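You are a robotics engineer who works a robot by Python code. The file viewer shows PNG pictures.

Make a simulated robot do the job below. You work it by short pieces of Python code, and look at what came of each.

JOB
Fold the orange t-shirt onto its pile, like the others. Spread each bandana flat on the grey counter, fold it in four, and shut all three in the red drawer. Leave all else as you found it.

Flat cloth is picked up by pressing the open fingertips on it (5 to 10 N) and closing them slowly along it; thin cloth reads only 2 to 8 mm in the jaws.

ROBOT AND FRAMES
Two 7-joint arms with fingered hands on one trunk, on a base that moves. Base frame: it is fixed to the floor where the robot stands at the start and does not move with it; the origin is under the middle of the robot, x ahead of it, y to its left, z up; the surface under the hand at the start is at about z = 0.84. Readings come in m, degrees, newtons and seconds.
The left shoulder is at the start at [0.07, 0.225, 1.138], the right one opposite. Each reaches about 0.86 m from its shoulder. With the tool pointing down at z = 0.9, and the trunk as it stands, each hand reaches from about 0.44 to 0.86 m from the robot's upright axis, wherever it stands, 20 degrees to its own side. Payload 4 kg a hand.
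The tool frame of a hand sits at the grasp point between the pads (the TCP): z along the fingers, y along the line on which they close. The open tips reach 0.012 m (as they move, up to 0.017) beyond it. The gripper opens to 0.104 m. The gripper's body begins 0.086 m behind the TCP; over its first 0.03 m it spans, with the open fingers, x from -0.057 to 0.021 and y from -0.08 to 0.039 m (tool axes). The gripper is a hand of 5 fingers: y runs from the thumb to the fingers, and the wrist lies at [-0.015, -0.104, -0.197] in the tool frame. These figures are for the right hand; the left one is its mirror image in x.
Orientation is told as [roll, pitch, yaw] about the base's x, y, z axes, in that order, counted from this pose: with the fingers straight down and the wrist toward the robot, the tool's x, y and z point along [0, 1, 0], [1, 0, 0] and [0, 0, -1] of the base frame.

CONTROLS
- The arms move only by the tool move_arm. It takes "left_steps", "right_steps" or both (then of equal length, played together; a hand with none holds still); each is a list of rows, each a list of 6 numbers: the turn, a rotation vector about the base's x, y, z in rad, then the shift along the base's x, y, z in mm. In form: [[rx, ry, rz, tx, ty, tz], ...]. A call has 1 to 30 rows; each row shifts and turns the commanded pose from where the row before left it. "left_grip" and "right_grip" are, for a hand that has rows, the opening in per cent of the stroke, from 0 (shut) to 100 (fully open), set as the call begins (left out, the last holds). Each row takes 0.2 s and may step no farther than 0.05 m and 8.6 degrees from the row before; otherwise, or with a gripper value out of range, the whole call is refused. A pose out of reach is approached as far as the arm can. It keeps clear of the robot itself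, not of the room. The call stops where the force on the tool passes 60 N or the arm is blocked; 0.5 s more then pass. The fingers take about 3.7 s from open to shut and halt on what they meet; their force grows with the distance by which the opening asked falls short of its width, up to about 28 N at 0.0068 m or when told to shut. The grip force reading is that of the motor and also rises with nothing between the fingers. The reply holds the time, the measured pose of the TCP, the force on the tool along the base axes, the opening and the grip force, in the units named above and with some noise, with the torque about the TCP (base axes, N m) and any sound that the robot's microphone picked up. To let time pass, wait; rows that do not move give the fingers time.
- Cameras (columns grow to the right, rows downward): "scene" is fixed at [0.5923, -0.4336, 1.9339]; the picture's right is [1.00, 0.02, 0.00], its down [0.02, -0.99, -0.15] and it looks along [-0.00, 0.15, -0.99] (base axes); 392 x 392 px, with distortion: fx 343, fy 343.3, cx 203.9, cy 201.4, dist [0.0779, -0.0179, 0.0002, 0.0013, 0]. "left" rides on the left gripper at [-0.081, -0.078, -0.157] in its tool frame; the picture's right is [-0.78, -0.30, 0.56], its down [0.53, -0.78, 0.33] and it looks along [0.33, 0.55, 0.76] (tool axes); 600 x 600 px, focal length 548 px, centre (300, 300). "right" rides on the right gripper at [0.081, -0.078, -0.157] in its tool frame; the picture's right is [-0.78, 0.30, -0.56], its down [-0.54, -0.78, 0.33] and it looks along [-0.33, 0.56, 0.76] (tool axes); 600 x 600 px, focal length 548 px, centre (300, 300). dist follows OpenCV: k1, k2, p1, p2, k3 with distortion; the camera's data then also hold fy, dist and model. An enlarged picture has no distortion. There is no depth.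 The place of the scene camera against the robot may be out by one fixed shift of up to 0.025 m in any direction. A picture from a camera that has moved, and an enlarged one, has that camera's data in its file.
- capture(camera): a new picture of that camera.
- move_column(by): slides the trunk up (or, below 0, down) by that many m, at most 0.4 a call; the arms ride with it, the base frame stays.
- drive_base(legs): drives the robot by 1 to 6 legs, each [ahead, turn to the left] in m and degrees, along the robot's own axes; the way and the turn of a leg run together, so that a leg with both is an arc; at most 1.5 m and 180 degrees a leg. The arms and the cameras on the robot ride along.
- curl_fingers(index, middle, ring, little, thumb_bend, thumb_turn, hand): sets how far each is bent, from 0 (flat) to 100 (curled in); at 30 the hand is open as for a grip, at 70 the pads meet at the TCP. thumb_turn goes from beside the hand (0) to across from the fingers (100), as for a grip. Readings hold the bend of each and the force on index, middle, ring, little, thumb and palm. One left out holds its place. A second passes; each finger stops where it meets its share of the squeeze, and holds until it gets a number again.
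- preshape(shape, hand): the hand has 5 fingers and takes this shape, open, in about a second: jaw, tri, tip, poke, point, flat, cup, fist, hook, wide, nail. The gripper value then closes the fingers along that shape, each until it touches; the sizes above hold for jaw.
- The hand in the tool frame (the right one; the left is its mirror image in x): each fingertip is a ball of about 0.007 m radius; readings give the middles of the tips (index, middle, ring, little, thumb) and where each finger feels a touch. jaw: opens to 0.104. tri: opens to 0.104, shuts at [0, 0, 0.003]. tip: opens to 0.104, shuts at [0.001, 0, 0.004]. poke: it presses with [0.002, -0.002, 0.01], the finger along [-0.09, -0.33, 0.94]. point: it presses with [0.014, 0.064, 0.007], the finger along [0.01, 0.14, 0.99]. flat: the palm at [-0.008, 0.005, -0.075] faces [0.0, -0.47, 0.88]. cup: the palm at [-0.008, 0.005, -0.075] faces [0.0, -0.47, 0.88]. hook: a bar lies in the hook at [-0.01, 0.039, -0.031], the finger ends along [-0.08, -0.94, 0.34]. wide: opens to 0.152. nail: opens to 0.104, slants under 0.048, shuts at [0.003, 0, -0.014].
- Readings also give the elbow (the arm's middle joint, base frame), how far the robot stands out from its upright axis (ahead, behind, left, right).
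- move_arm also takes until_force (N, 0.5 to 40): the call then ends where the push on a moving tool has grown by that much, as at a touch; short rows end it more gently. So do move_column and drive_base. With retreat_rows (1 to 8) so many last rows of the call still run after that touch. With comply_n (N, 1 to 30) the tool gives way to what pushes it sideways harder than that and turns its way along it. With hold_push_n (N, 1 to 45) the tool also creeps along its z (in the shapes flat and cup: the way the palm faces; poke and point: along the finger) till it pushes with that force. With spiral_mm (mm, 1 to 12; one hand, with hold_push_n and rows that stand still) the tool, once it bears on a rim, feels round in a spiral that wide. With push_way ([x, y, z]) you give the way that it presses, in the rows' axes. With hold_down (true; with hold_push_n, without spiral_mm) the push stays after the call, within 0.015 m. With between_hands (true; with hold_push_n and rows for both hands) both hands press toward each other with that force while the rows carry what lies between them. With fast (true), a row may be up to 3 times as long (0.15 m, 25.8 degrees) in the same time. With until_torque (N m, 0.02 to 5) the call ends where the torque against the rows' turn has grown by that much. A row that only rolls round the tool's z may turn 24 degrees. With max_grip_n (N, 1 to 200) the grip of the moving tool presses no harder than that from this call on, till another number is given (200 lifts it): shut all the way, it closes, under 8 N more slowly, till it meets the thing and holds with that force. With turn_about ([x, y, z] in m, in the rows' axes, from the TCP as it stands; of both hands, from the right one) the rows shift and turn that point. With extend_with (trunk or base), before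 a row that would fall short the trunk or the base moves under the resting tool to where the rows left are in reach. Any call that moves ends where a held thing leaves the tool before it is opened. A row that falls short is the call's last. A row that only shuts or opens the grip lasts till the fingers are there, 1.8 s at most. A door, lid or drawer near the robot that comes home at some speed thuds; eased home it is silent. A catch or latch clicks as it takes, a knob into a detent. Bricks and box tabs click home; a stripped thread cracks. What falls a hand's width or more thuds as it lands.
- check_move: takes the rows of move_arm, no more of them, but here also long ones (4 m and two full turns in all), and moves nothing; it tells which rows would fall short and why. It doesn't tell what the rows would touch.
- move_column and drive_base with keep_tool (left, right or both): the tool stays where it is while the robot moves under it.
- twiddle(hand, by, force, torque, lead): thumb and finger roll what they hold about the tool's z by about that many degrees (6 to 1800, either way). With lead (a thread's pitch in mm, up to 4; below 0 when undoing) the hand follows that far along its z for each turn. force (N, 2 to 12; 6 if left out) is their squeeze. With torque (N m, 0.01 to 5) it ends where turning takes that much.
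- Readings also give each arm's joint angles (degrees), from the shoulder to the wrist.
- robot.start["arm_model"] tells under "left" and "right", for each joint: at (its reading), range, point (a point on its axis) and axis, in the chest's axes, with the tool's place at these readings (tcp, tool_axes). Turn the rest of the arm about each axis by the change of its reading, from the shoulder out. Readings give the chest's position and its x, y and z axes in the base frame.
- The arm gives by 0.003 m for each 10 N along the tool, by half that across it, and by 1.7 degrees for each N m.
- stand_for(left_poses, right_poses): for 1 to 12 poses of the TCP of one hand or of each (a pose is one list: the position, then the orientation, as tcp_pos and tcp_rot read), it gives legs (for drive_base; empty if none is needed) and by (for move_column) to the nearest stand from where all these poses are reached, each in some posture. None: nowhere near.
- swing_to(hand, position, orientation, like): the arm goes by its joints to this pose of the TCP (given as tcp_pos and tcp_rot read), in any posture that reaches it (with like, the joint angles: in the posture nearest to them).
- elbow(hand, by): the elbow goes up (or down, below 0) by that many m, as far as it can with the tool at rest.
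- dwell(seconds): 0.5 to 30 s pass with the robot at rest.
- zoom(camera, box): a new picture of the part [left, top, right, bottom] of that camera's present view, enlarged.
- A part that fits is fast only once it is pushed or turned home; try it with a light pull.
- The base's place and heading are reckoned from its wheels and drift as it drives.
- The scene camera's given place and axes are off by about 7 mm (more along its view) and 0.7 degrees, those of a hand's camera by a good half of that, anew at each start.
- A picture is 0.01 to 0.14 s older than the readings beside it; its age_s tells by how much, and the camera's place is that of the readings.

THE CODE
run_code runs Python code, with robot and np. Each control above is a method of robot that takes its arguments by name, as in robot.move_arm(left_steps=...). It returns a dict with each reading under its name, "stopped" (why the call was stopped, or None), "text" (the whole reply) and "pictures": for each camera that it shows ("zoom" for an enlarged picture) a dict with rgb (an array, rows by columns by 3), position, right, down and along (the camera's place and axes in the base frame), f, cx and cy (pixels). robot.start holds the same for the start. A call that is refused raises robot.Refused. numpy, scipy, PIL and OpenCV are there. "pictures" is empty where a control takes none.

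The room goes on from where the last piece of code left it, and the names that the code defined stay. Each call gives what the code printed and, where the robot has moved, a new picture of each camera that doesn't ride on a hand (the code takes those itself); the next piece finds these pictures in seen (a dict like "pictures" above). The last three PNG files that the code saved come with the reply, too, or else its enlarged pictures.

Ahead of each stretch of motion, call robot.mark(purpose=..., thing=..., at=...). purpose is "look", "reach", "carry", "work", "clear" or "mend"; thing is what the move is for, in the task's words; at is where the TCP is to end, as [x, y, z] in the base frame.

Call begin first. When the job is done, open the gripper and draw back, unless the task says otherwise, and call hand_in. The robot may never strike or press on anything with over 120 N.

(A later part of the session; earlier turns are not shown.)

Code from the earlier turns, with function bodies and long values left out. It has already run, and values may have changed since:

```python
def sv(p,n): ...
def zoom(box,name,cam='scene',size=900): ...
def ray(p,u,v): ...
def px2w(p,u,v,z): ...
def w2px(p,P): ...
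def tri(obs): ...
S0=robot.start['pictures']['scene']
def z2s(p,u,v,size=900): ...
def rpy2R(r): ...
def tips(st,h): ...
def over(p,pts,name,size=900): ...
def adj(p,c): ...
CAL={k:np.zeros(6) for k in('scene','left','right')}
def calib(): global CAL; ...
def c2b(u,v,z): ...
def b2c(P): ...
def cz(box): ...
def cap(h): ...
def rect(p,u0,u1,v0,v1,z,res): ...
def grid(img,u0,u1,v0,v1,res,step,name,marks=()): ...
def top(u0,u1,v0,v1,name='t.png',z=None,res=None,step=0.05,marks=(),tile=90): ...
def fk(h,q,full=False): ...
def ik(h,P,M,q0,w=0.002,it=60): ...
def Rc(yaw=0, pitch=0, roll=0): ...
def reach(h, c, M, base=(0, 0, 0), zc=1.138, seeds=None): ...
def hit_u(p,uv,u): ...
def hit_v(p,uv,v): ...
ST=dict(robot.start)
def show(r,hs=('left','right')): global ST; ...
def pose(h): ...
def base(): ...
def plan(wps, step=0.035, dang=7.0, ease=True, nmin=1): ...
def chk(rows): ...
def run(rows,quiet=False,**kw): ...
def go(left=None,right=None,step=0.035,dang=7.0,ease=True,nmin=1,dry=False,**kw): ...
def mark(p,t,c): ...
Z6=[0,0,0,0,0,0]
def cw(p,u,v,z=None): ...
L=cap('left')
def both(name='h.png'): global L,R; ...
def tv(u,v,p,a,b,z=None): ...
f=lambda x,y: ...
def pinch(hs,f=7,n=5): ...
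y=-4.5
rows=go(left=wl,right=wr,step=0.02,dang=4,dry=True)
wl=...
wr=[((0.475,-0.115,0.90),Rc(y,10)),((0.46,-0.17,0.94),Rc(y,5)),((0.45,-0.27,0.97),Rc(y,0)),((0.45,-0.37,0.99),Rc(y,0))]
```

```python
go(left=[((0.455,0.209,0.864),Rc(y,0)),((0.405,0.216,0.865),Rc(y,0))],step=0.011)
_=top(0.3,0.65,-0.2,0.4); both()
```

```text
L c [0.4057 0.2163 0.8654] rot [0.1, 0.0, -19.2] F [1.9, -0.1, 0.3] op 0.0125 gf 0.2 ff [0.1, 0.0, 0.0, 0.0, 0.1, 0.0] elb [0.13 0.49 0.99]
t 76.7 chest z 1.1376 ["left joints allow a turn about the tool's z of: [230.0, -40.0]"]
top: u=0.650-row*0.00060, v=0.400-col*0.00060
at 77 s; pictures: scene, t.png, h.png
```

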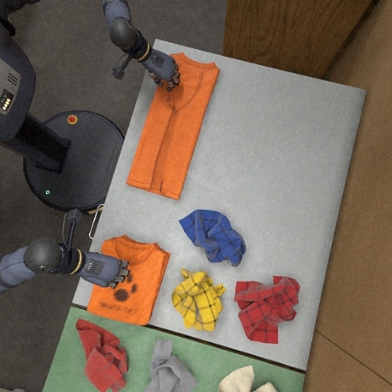

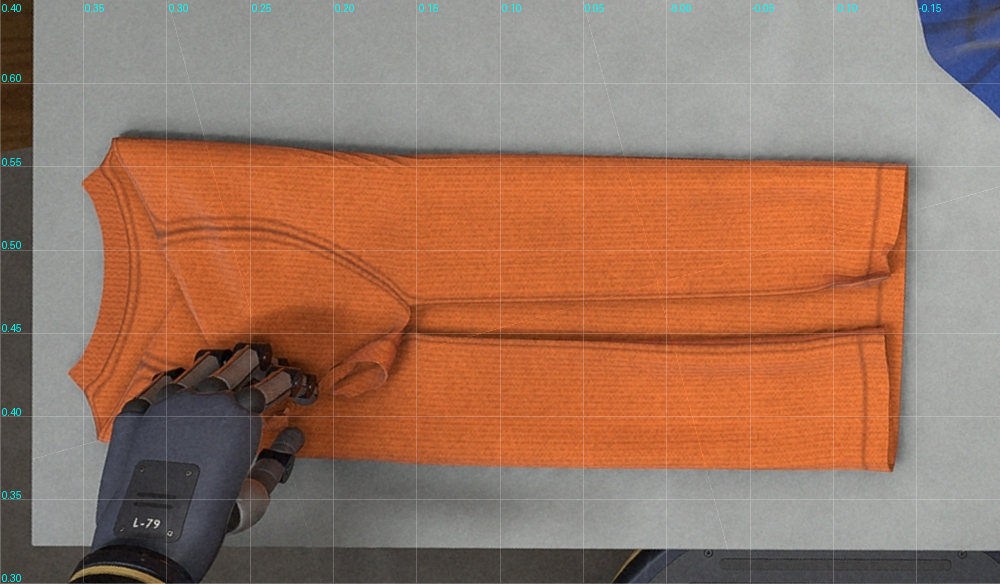

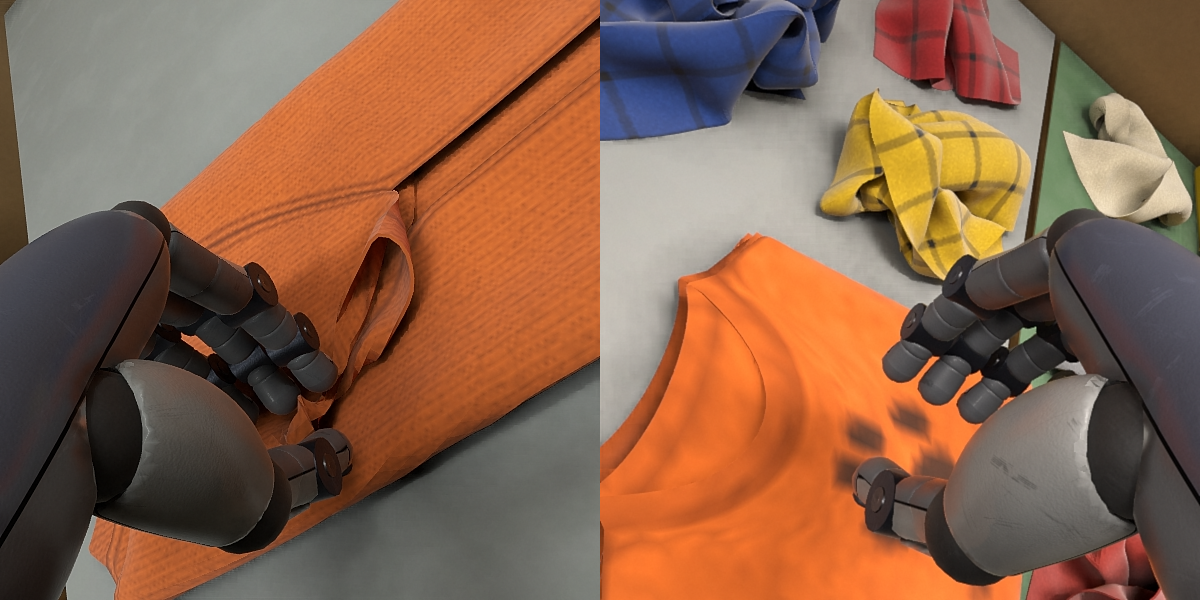

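```python
mark('reach','orange t-shirt',(0.468,-0.117,0.857))
y=-2
wl=[((0.405,0.212,0.89),Rc(-4,0,0)),((0.44,0.08,0.92),Rc(y,0,6)),((0.466,-0.09,0.895),Rc(y,0,13)),((0.468,-0.116,0.864),Rc(y,0,14))]
rows=go(left=wl,dry=True); run(rows,left_grip=46)
print([b2c(p).round(4) for p in tips(ST,'left')])
_=top(0.3,0.65,-0.2,0.4); both()
```

```text
13 rows every row is in reach
left fingertips at the last pose, as now bent (base frame): [[0.434, -0.239, 0.859], [0.439, -0.224, 0.863], [0.444, -0.21, 0.87], [0.449, -0.198, 0.886], [0.41, -0.226, 0.861]]
L c [ 0.4681 -0.1163  0.8639] rot [14.0, 0.1, -16.6] F [-0.3, 1.7, 0.1] op 0.0463 gf 0.1 ff [0.0, 0.1, 0.0, 0.0, 0.0, 0.0] elb [0.32 0.16 1.06]
t 79.8 chest z 1.1365 ["left joints allow a turn about the tool's z of: [130.0, -30.0]"]
[array([ 0.4986, -0.1223,  0.8584]), array([ 0.5   , -0.1057,  0.8619]), array([ 0.5016, -0.0898,  0.8706]), array([ 0.5019, -0.0785,  0.8857]), array([ 0.436 , -0.1146,  0.8603])]
top: u=0.650-row*0.00060, v=0.400-col*0.00060
at 80 s; pictures: scene, t.png, h.png
```

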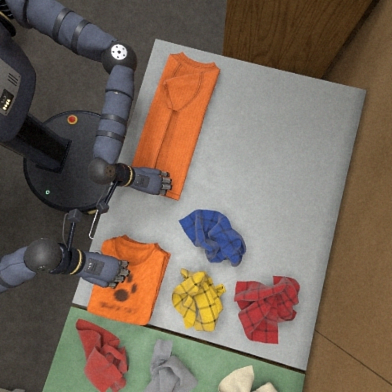

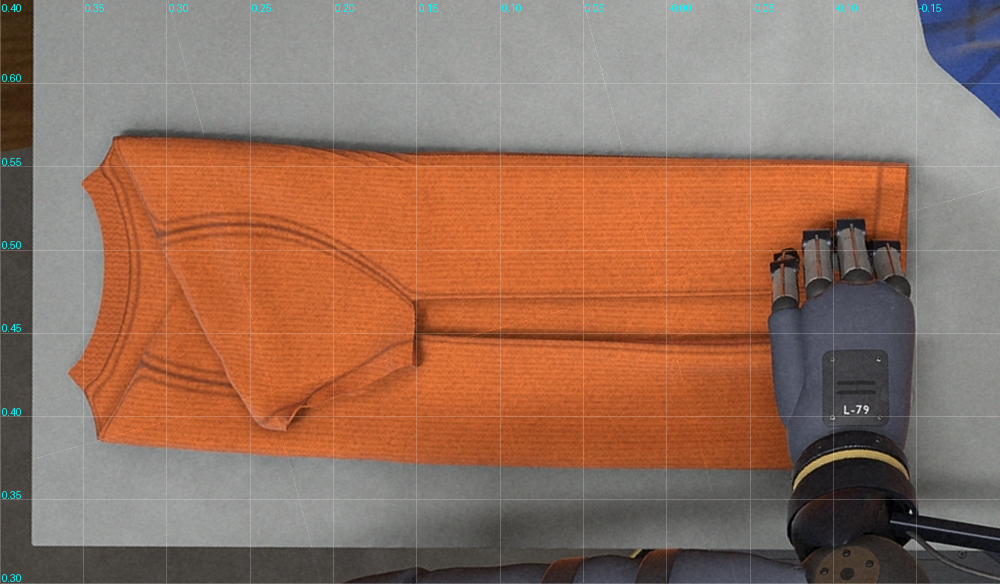

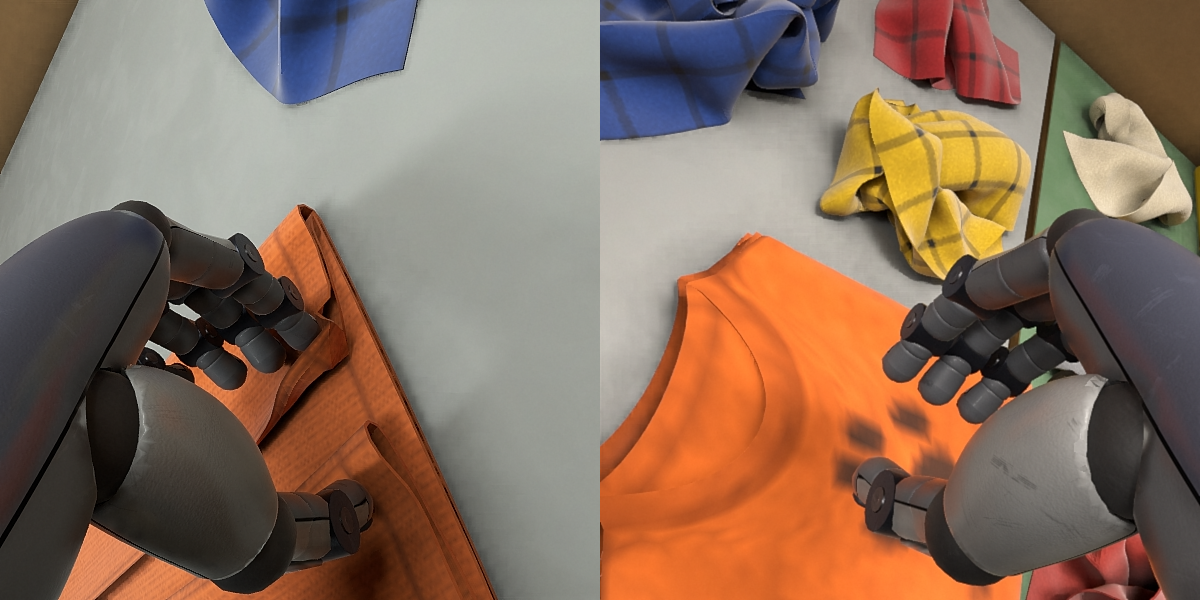

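```python
def pinch(hs,f=7,n=5,zt=0.8535,**k2):
    kw={}
    for h in hs:
        dz=min(0,zt-pose(h)[0][2])*1000 if pose(h)[0][2]<zt+0.0135 else 0
        kw[h+'_steps']=[[0,0,0,0,0,dz*0.6],[0,0,0,0,0,dz*0.4]]+[Z6]*2
    show(robot.move_arm(**kw,hold_push_n=f,push_way=[0,0,-1]),hs)
    kw={h+'_steps':[Z6]*n for h in hs}; kw.update({h+'_grip':0 for h in hs})
    show(robot.move_arm(**kw,hold_push_n=f,push_way=[0,0,-1],**k2),hs)
pinch(['left'],zt=0.856)
mark('work','orange t-shirt',(0.48,0.31,0.89))
go(left=[((0.468,-0.102,0.895),Rc(y,0,10))],step=0.012,ease=False)
print(ST['left_fingertips'])
_=top(0.3,0.65,-0.2,0.4); both()
```

```text
L c [ 0.4681 -0.1167  0.8556] rot [13.8, -0.5, -16.7] F [0.6, 1.4, 7.4] op 0.0468 gf 0.1 ff [0.0, 0.0, 0.0, 0.1, 0.0, 0.1] elb [0.32 0.16 1.06]
t 80.8 chest z 1.1366 ['left_mean force: [0.75, 1.35, 8.46]', 'right_mean force: [-0.35, 0.13, 1.04]', "left joints allow a turn about the tool's z of: [130.0, -30.0]"]
L c [ 0.4679 -0.1168  0.8565] rot [13.9, -0.2, -16.7] F [0.8, 1.0, 7.3] op 0.0 gf 27.6 ff [0.0, 0.0, 0.1, 0.0, 0.0, 0.1] elb [0.32 0.16 1.06]
t 84.1 chest z 1.1366 ['left_mean force: [0.77, 1.64, 6.52]', 'right_mean force: [-0.07, -0.81, 0.93]', "left joints allow a turn about the tool's z of: [130.0, -30.0]"]
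L c [ 0.4676 -0.1008  0.8914] rot [10.0, 0.1, -16.8] F [0.9, 0.4, -1.2] op 0.0 gf 28.0 ff [0.1, 0.0, 0.0, 0.0, 0.0, 0.0] elb [0.32 0.19 1.08]
t 85.3 chest z 1.1369 ["left joints allow a turn about the tool's z of: [140.0, -50.0]"]
[[-0.0067, 0.0071, 0.0034], [0.009, 0.0047, 0.0055], [0.0284, 0.0003, 0.0015], [0.0434, 0.0016, -0.0113], [-0.0002, -0.0094, 0.0031]]
top: u=0.650-row*0.00060, v=0.400-col*0.00060
at 86 s; pictures: scene, t.png, h.png
```

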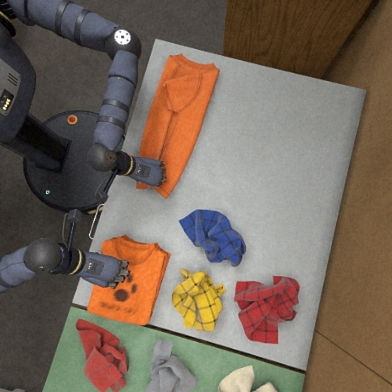

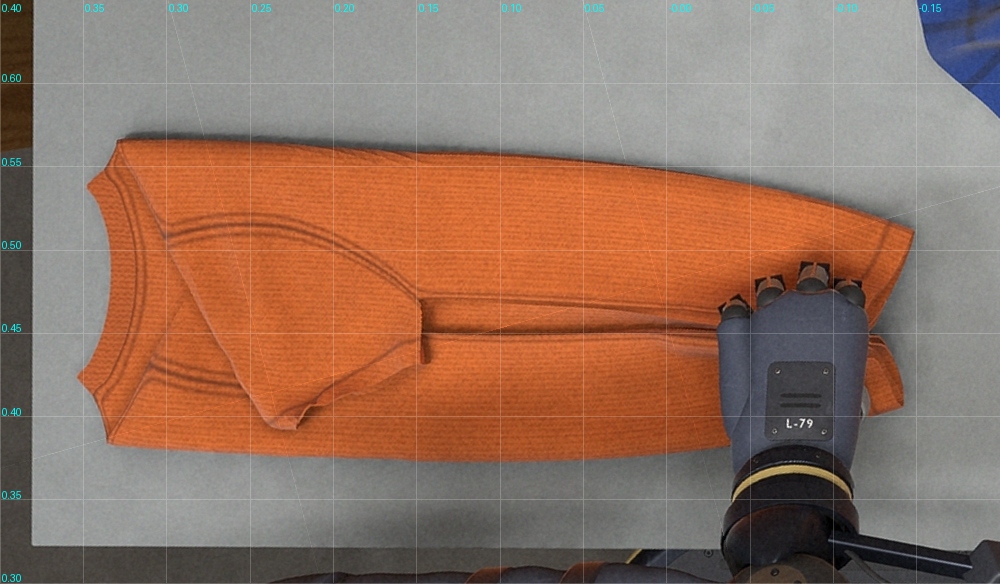

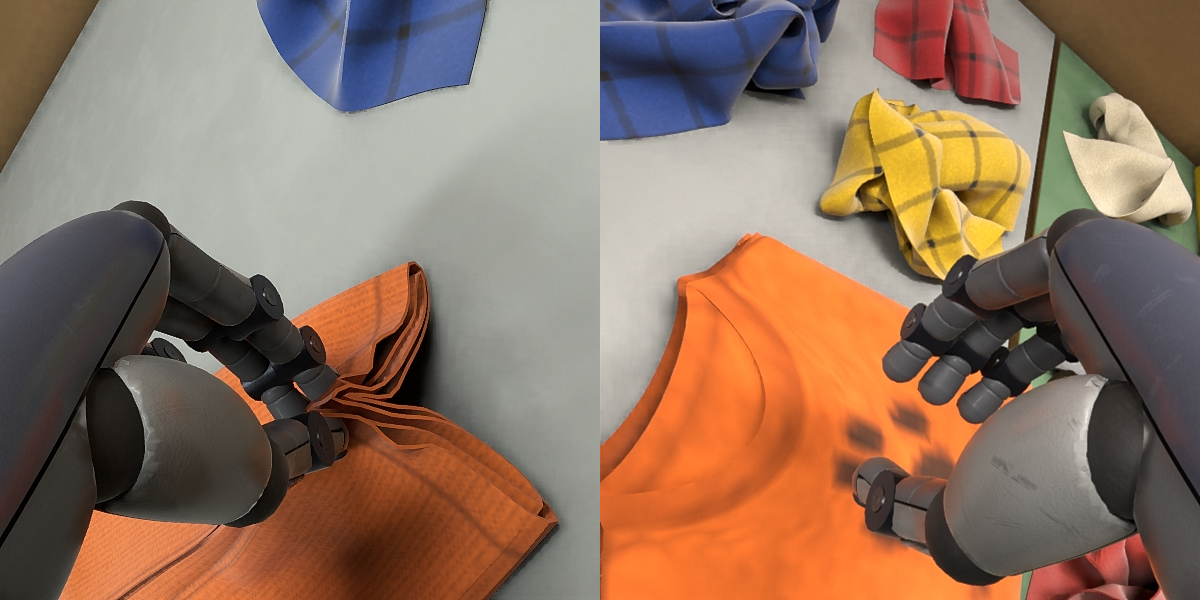

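```python
wl=[((0.468,-0.055,0.965),Rc(y,0,0)),((0.470,0.02,1.018),Rc(y,0,-12)),((0.473,0.11,1.03),Rc(y,0,-25)),((0.476,0.205,0.995),Rc(y,0,-38)),((0.479,0.27,0.935),Rc(y,0,-48))]
rows=go(left=wl,step=0.028,dry=True); run(rows)
_=top(0.3,0.65,-0.1,0.5); both()
```

```text
19 rows every row is in reach
left fingertips at the last pose, as now bent (base frame): [[0.536, 0.13, 0.937], [0.537, 0.139, 0.924], [0.537, 0.157, 0.913], [0.544, 0.175, 0.911], [0.522, 0.14, 0.933]]
L c [0.4789 0.2699 0.9345] rot [-47.9, -0.1, -16.5] F [3.4, 0.2, -0.7] op 0.0 gf 28.5 ff [0.1, 0.1, 0.0, 0.1, 0.1, 0.0] elb [0.09 0.53 1.06]
t 91.8 chest z 1.1369 ["left joints allow a turn about the tool's z of: [110.0, -170.0]"]
top: u=0.650-row*0.00060, v=0.500-col*0.00060
at 92 s; pictures: scene, t.png, h.png
```

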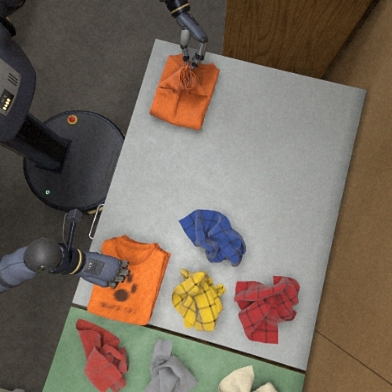

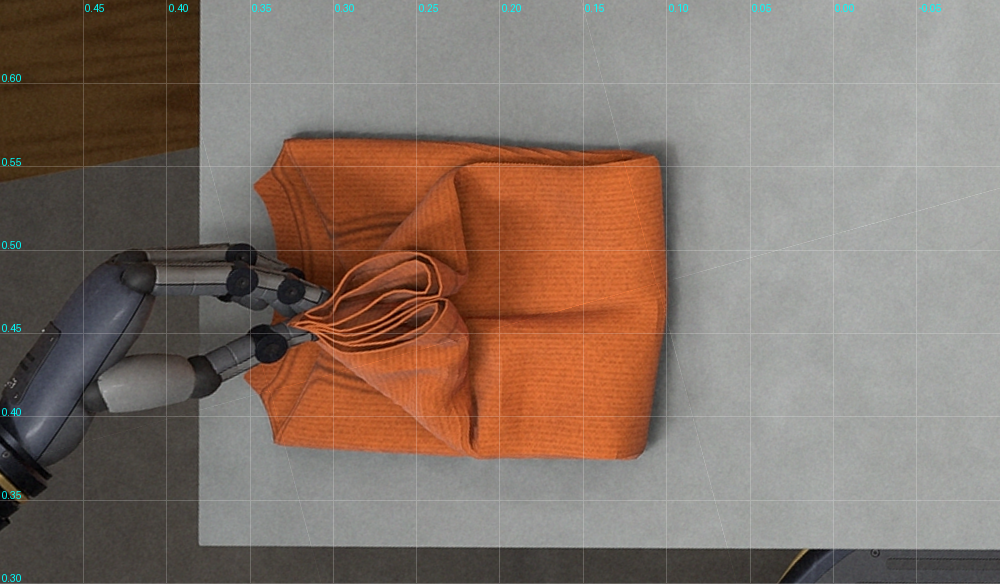

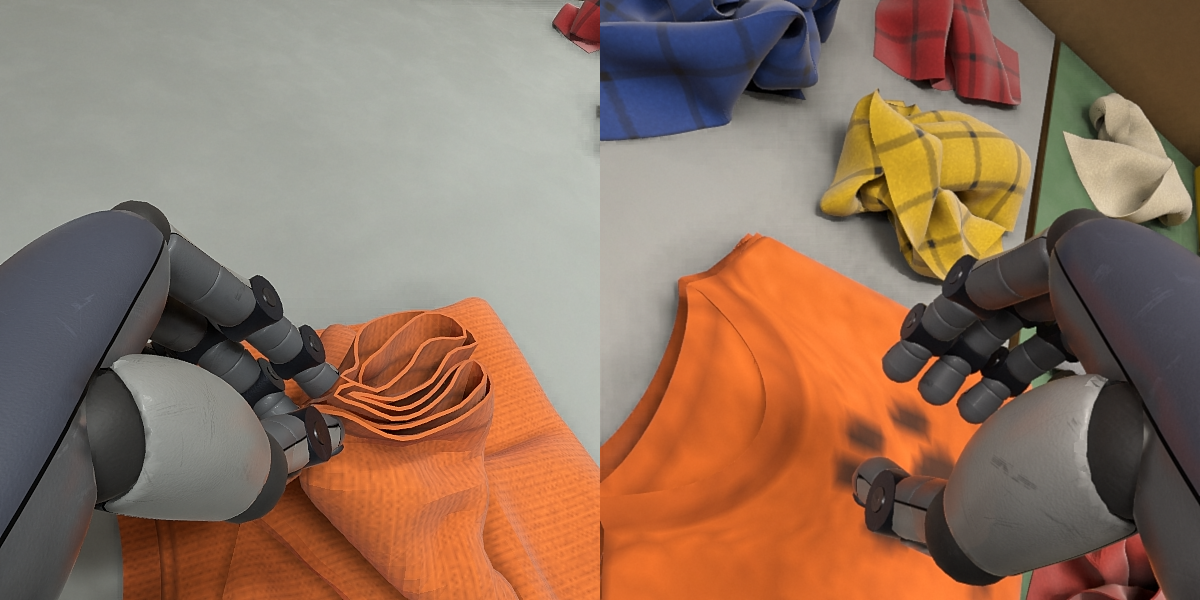

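```python
go(left=[((0.479,0.295,0.912),Rc(y,0,-56)),((0.479,0.31,0.892),Rc(y,0,-62))],step=0.012,dang=4)
_=top(0.3,0.65,-0.1,0.5,'a.png')
go(left=[((0.479,0.325,0.890),Rc(y,0,-62))],ease=False,nmin=8,left_grip=45)
_=top(0.3,0.65,-0.1,0.5); both()
```

```text
L c [0.4787 0.3098 0.8917] rot [-61.9, 0.3, -16.9] F [3.6, 0.3, 0.4] op 0.0 gf 27.9 ff [0.1, 0.0, 0.0, 0.1, 0.0, 0.1] elb [0.08 0.52 1.02]
t 93.8 chest z 1.1369 ["left joints allow a turn about the tool's z of: [80.0, -140.0]"]
top: u=0.650-row*0.00060, v=0.500-col*0.00060
L c [0.4792 0.3247 0.8903] rot [-62.4, 0.1, -16.4] F [3.8, 0.0, -0.4] op 0.048 gf 0.0 ff [0.1, 0.0, 0.0, 0.1, 0.0, 0.1] elb [0.07 0.52 1.02]
t 95.8 chest z 1.1369 ["left joints allow a turn about the tool's z of: [80.0, -140.0]"]
top: u=0.650-row*0.00060, v=0.500-col*0.00060
at 97 s; pictures: scene, a.png, t.png, h.png
```

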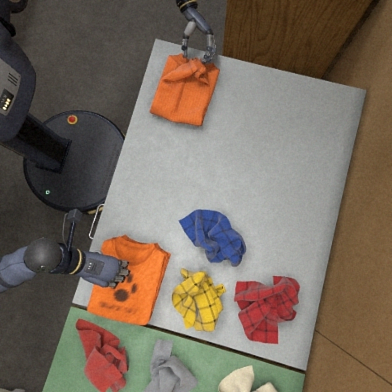

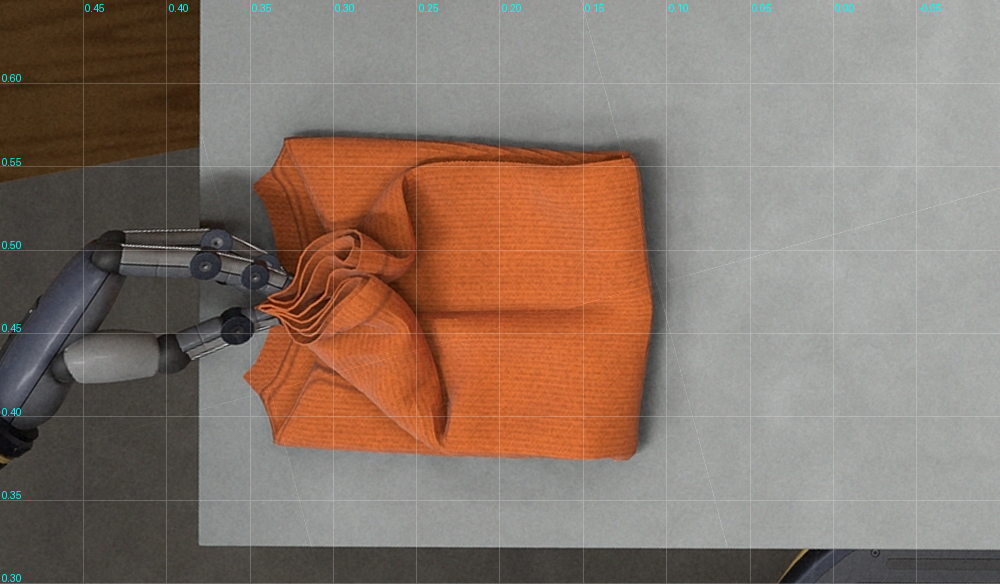

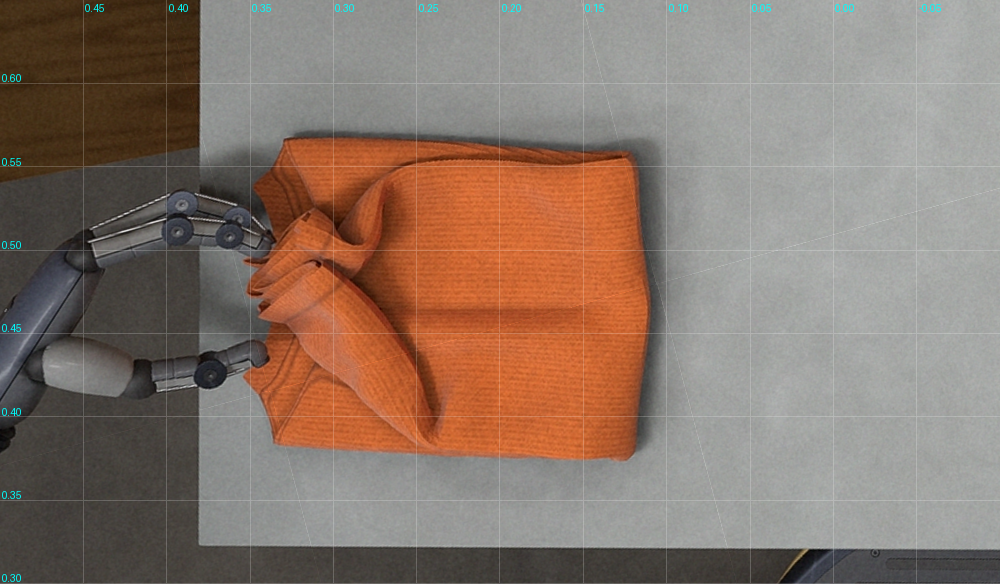

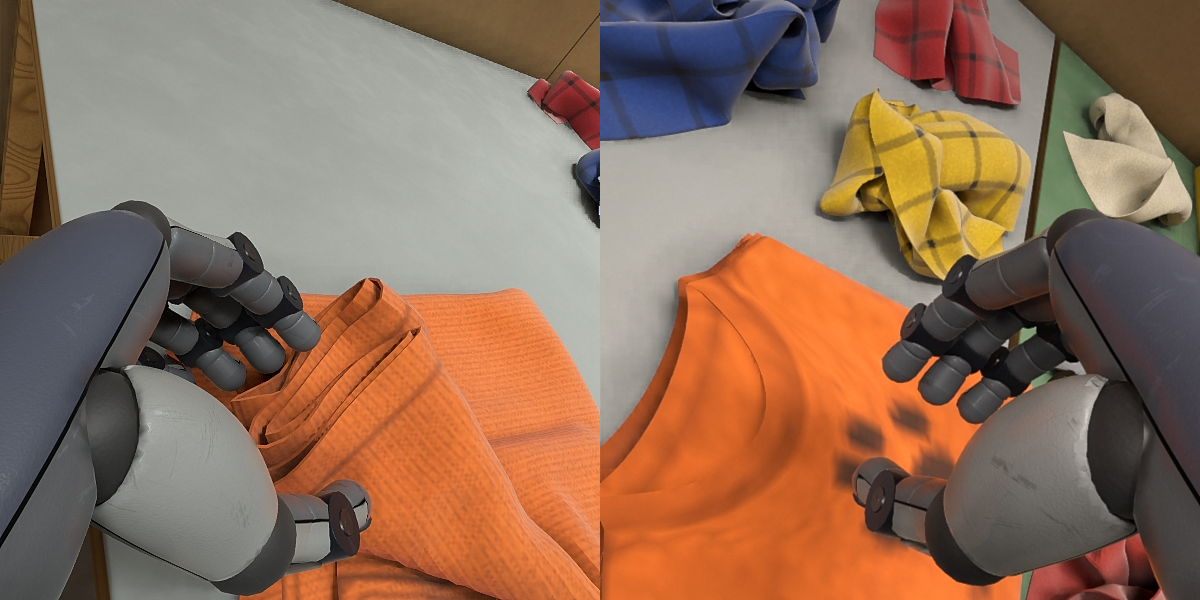

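```python
f=lambda x,y:(0.65-y*0.0006,0.5-x*0.0006)
print('near wing',tv(*f(318,262),L,420,327))
print('far wing',tv(*f(312,209),L,378,280))
print('root',tv(*f(258,310),L,262,440),tv(*f(244,260),L,232,402))
print('fold far',tv(*f(633,156),L,518,290))
_=top(0.36,0.59,0.16,0.39,'a.png',step=0.02,res=0.0003,tile=60)
sv(robot.zoom(camera='left',box=[200,220,580,600])['pictures']['zoom'],'b.png')
```

```text
near wing (array([0.5028, 0.2731, 0.9067]), 0.0015)
far wing (array([0.5315, 0.2779, 0.9026]), 0.0024)
root (array([0.4744, 0.3318, 0.8691]), 0.0055) (array([0.498 , 0.3393, 0.8648]), 0.0003)
fold far (array([0.5608, 0.1126, 0.8633]), 0.0019)
top: u=0.590-row*0.00030, v=0.390-col*0.00030
at 97 s; pictures: a.png, b.png
```

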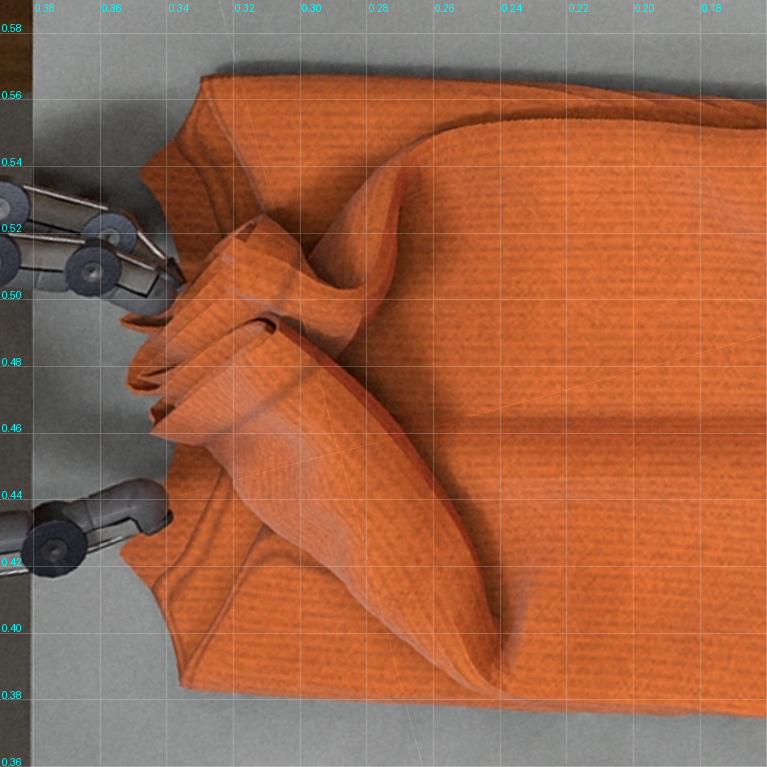

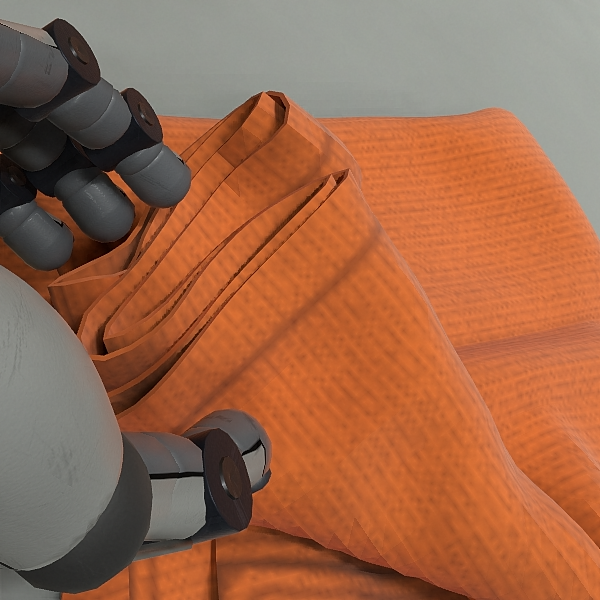

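```python
mark('mend','orange t-shirt',(0.38,0.31,0.875))
wl=[((0.475,0.35,0.925),Rc(-5,0,-50)),((0.478,0.29,0.965),Rc(-20,0,-25)),((0.486,0.215,0.925),Rc(-35,0,-5)),((0.486,0.215,0.881),Rc(-40,0,0))]
rows=go(left=wl,step=0.03,dry=True); run(rows,left_grip=6)
sv(cap('left'),'a.png')
go(left=[((0.455,0.243,0.879),Rc(-40,0,0)),((0.42,0.275,0.877),Rc(-40,0,0))],step=0.01)
_=top(0.3,0.65,-0.1,0.5); sv(cap('left'),'b.png')
```

```text
14 rows every row is in reach
left fingertips at the last pose, as now bent (base frame): [[0.537, 0.057, 0.877], [0.551, 0.066, 0.877], [0.565, 0.076, 0.881], [0.579, 0.082, 0.893], [0.506, 0.111, 0.878]]
L c [0.4858 0.215  0.8811] rot [0.2, 0.2, -55.0] F [0.9, 0.6, 2.0] op 0.0048 gf 0.0 ff [0.1, 0.0, 0.0, 0.0, 0.0, 0.0] elb [0.17 0.48 1.04]
t 100.5 chest z 1.136 ["left joints allow a turn about the tool's z of: [170.0, -160.0]"]
L c [0.4205 0.2751 0.8778] rot [0.2, 0.1, -54.9] F [0.6, 0.7, 0.0] op 0.0048 gf 0.1 ff [0.0, 0.0, 0.0, 0.0, 0.1, 0.1] elb [0.09 0.53 1.07]
t 103.0 chest z 1.136 ["left joints allow a turn about the tool's z of: [180.0, -150.0]"]
top: u=0.650-row*0.00060, v=0.500-col*0.00060
at 103 s; pictures: scene, a.png, t.png, b.png
```

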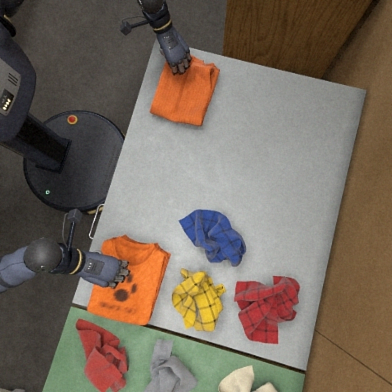

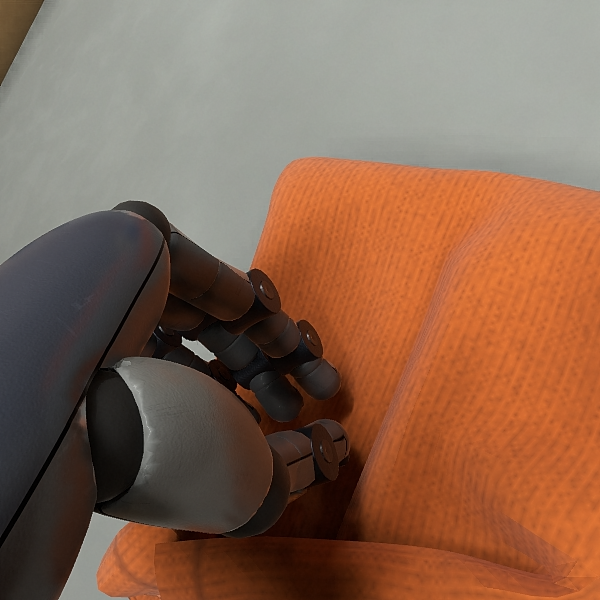

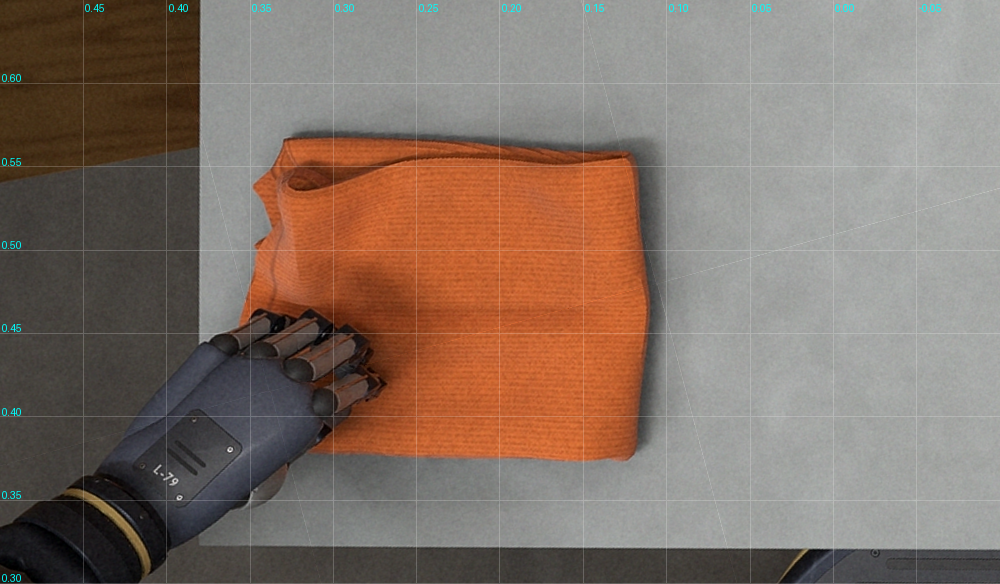

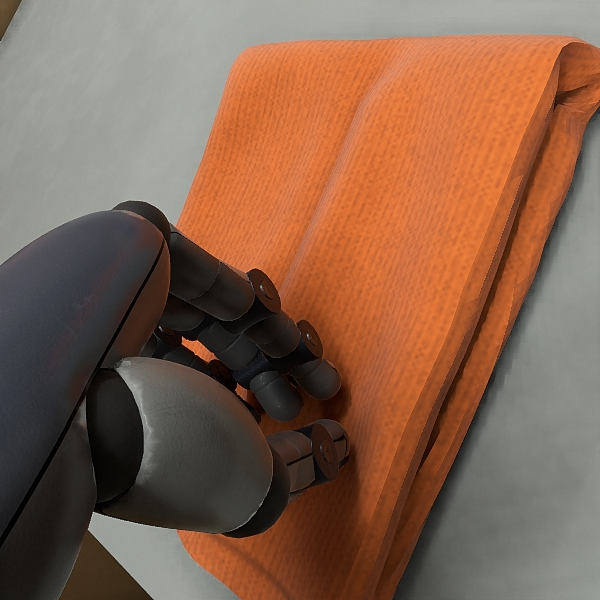

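```python
go(left=[((0.45,0.285,0.882),Rc(-25,0,0)),((0.50,0.30,0.876),Rc(-10,0,0)),((0.565,0.315,0.871),Rc(-5,0,0)),((0.59,0.31,0.90),Rc(-5,0,0))],step=0.014)
_=top(0.3,0.65,-0.1,0.5); sv(cap('left'),'b.png')
```

```text
L c [0.5893 0.31   0.8993] rot [-0.3, -0.1, -19.6] F [1.6, 1.0, -1.7] op 0.005 gf 0.0 ff [0.1, 0.0, 0.0, 0.0, 0.1, 0.0] elb [0.21 0.46 1.04]
t 106.7 chest z 1.1366 ["left joints allow a turn about the tool's z of: [80.0, -130.0]"]
top: u=0.650-row*0.00060, v=0.500-col*0.00060
at 107 s; pictures: scene, t.png, b.png
```

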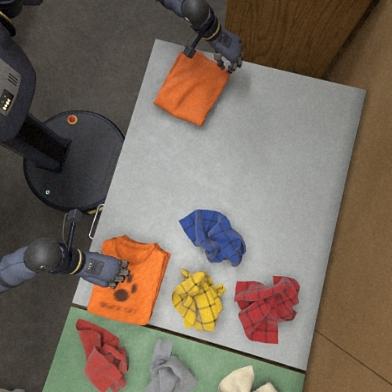

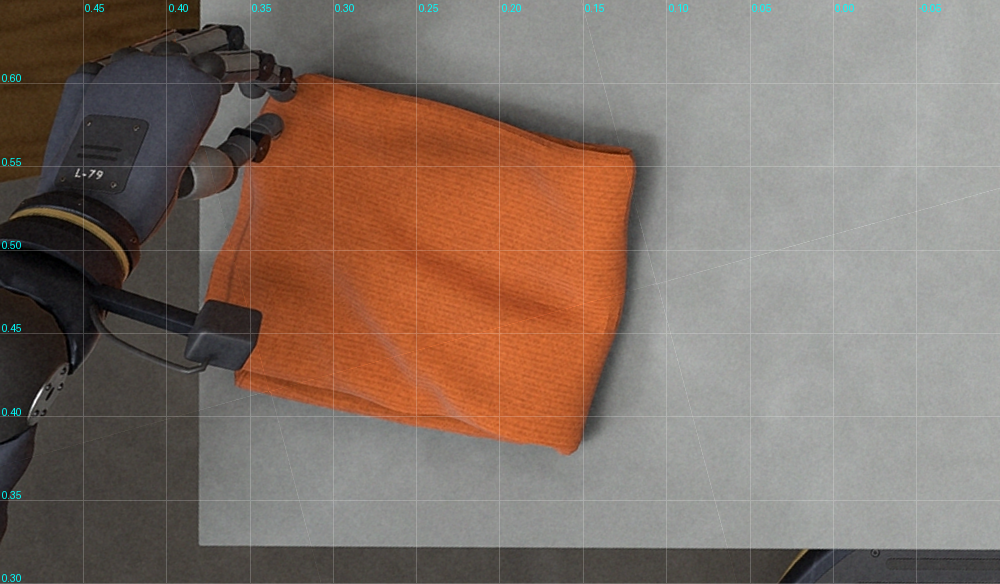

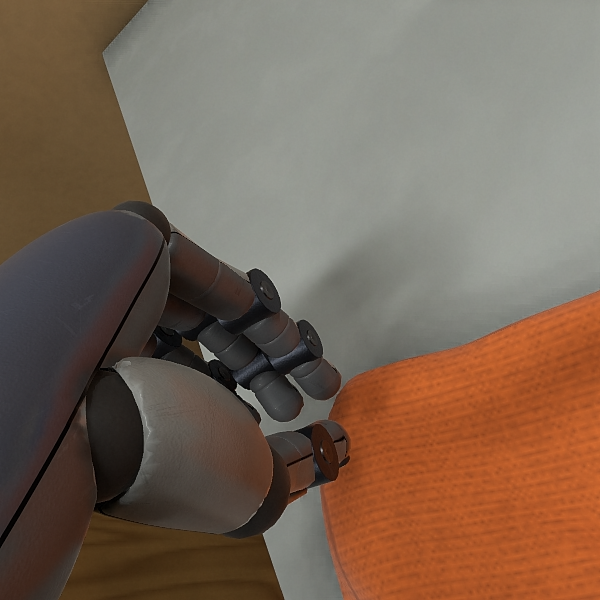

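```python
S=adj(S0,CAL['scene'])
for z in (0.3,0.6,0.85,1.1): print(z,b2c(px2w(S,26,388,z)).round(2),b2c(px2w(S,0,384,z)).round(2))
b=base()
for yaw in(-50,-70,-100):
  print(yaw,reach('left',(0.495,0.245,0.86),Rc(yaw),b,1.137,[ST['left_joint angles']]),reach('left',(0.385,0.05,0.86),Rc(yaw+12),b,1.137,[ST['left_joint angles']]))
for bu in(-0.2,-0.27):
 for zc in (1.137,1.25):
  for p in (55,70):
    print(bu,zc,p,'L',*reach('left',(0.303,0.125,0.85),Rc(-12,p),(bu,0,0),zc),'R',*reach('right',(0.303,-0.04,0.85),Rc(12,p),(bu,0,0),zc))
for p in (0,-20,-35):
    print(p,'L',*reach('left',(0.555,-0.345,0.92),Rc(-20,p),(-0.03,-0.36,0),1.2),'R',*reach('right',(0.555,-0.51,0.92),Rc(20,p),(-0.03,-0.36,0),1.2))
```

```text
0.3 [ 0.07 -1.05  0.3 ] [-0.05 -1.06  0.3 ]
0.6 [ 0.18 -0.91  0.6 ] [ 0.09 -0.92  0.6 ]
0.85 [ 0.27 -0.8   0.85] [ 0.2  -0.8   0.85]
1.1 [ 0.36 -0.68  1.1 ] [ 0.31 -0.69  1.1 ]
-50 (np.float64(0.0001), array([ 55.,  56., -55.,  95.,  84., -61., -20.]), array([0.17, 0.48, 1.03])) (np.float64(0.0), array([ 54.,  39., -65., 124.,  44., -75.,  38.]), array([0.22, 0.41, 0.99]))
-70 (np.float64(0.0001), array([ 57.,  51., -54.,  85.,  96., -70., -47.]), array([0.19, 0.47, 1.03])) (np.float64(0.0), array([ 55.,  41., -64., 119.,  60., -67.,  12.]), array([0.22, 0.42, 0.99]))
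-100 (np.float64(0.0001), array([ 63.,  42., -56.,  69., 103., -90., -79.]), array([0.23, 0.43, 1.03])) (np.float64(0.0001), array([ 58.,  39., -63., 108.,  85., -69., -29.]), array([0.23, 0.41, 1.  ]))
-0.2 1.137 55 L 0.0001 [  5.  43. -48. 123. -60. -44.  90.] [-0.09  0.44  0.89] R 0.0 [ -1.  19. -42. 119. -60. -37.  69.] [-0.12 -0.32  0.82]
-0.2 1.137 70 L 0.0002 [  -8.   30.  -34.  113. -106.  -33.  121.] [-0.15  0.38  0.84] R 0.0 [  1.  22. -48. 109. -98. -40. 107.] [-0.11 -0.34  0.83]
-0.2 1.25 55 L 0.0 [-19. -12.   4. 102. -74.  21.  62.] [-0.21  0.16  0.94] R 0.0 [ -10.    9.  -32.   98. -106.  -22.  109.] [-0.17 -0.27  0.92]
-0.2 1.25 70 L 0.0 [-16.  -2.  -5.  89. -15.  34.  11.] [-0.2   0.21  0.93] R 0.0003 [-16. -20.   1.  85. -38.  39.  17.] [-0.19 -0.11  0.95]
-0.27 1.137 55 L 0.0 [  3.  25. -28. 112. -46. -24.  66.] [-0.17  0.35  0.83] R 0.0 [  7.  15. -37. 108. -53. -31.  65.] [-0.14 -0.3   0.82]
-0.27 1.137 70 L 0.0003 [ -7. -10.   2. 103. -60.  19.  54.] [-0.22  0.17  0.81] R 0.0 [ -8. -21.  -3.  99. -59.  20.  40.] [-0.22 -0.11  0.83]
-0.27 1.25 55 L 0.0001 [ -6.  -1.  -6.  92. -48.   9.  46.] [-0.22  0.22  0.92] R 0.0 [ -6. -17.  -3.  88. -60.  12.  42.] [-0.21 -0.13  0.93]
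-0.27 1.25 70 L 0.0 [ -4.  -6.   1.  79. -26.  34.  20.] [-0.2   0.19  0.92] R 0.0 [ -3. -21.   6.  74. -40.  38.  18.] [-0.2  -0.11  0.94]
0 L 0.0 [ 52.  17. -54.  96.  31. -82.  37.] [ 0.3  -0.05  1.01] R 0.0 [ 45.  34. -42. 103.  40. -79.  25.] [ 0.25 -0.76  1.01]
-20 L 0.0 [ 62.  10. -56.  76.  46. -93.  31.] [ 0.34 -0.09  1.06] R 0.0 [ 56.  26. -46.  85.  49. -95.  20.] [ 0.3  -0.72  1.04]
-35 L 0.0 [ 69.   2. -58.  55.  54. -99.  23.] [ 0.35 -0.14  1.09] R 0.0 [  63.   18.  -49.   68.   53. -104.   15.] [ 0.33 -0.67  1.07]
at 107 s; pictures: none, as the robot has not moved
```

```python
mark('reach','orange t-shirt',(0.50,0.24,0.859))
go(left=[((0.545,0.275,0.915),Rc(-30)),((0.502,0.24,0.89),Rc(-55))],left_grip=85,step=0.02,dang=5)
_=top(0.3,0.65,-0.1,0.5,'a.png')
go(left=[((0.502,0.24,0.859),Rc(-55))],step=0.008,ease=False)
print([b2c(p).round(4) for p in tips(ST,'left')])
sv(cap('left'),'b.png')
```

```text
L c [0.5023 0.2397 0.8902] rot [0.0, 0.0, -69.5] F [1.1, 1.1, 0.0] op 0.0883 gf 0.0 ff [0.0, 0.0, 0.1, 0.0, 0.0, 0.0] elb [0.18 0.48 1.04]
t 109.8 chest z 1.1372 ["left joints allow a turn about the tool's z of: [140.0, -190.0]"]
top: u=0.650-row*0.00060, v=0.500-col*0.00060
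L c [0.502  0.2395 0.8613] rot [0.1, -0.2, -69.4] F [0.3, 1.5, 4.2] op 0.0881 gf 0.0 ff [0.0, 0.0, 0.0, 0.1, 0.0, 0.0] elb [0.18 0.47 1.02]
t 110.9 chest z 1.1373 ["left joints allow a turn about the tool's z of: [140.0, -190.0]"]
[array([0.5264, 0.1946, 0.8571]), array([0.54  , 0.2038, 0.8572]), array([0.5549, 0.2133, 0.8608]), array([0.5643, 0.2249, 0.8774]), array([0.4723, 0.2828, 0.8581])]
at 111 s; pictures: scene, a.png, b.png
```

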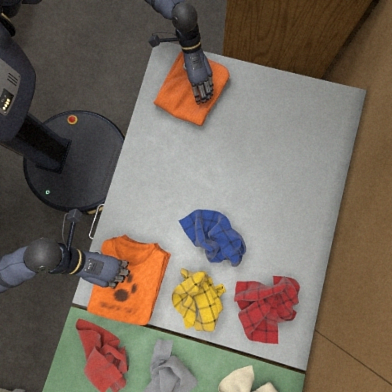

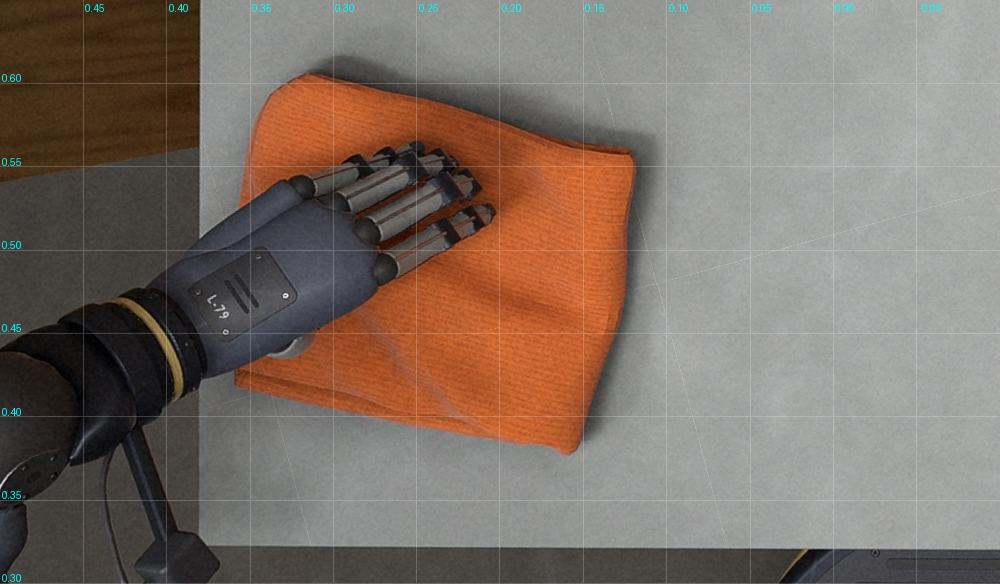

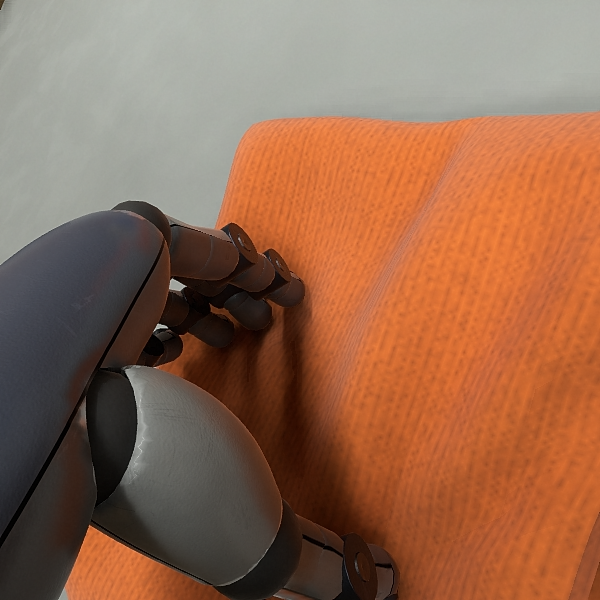

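```python
mark('carry','orange t-shirt',(0.384,0.05,0.860))
wl=[((0.44,0.13,0.860),Rc(-47)),((0.384,0.05,0.860),Rc(-43))]
rows=go(left=wl,step=0.016,dry=True); run(rows)
_=top(0.2,0.6,-0.3,0.3); sv(cap('left'),'b.png')
```

```text
16 rows every row is in reach
left fingertips at the last pose, as now bent (base frame): [[0.406, -0.095, 0.853], [0.42, -0.086, 0.853], [0.435, -0.078, 0.858], [0.445, -0.067, 0.873], [0.357, -0.004, 0.855]]
L c [0.3849 0.0515 0.8605] rot [0.6, -0.2, -58.0] F [2.7, 2.2, 3.9] op 0.0828 gf 0.4 ff [0.1, 0.0, 0.0, 0.1, 0.0, 0.0] elb [0.21 0.42 0.98]
t 114.5 chest z 1.1364 ["left joints allow a turn about the tool's z of: [210.0, -60.0]"]
top: u=0.600-row*0.00060, v=0.300-col*0.00060
at 115 s; pictures: scene, t.png, b.png
```

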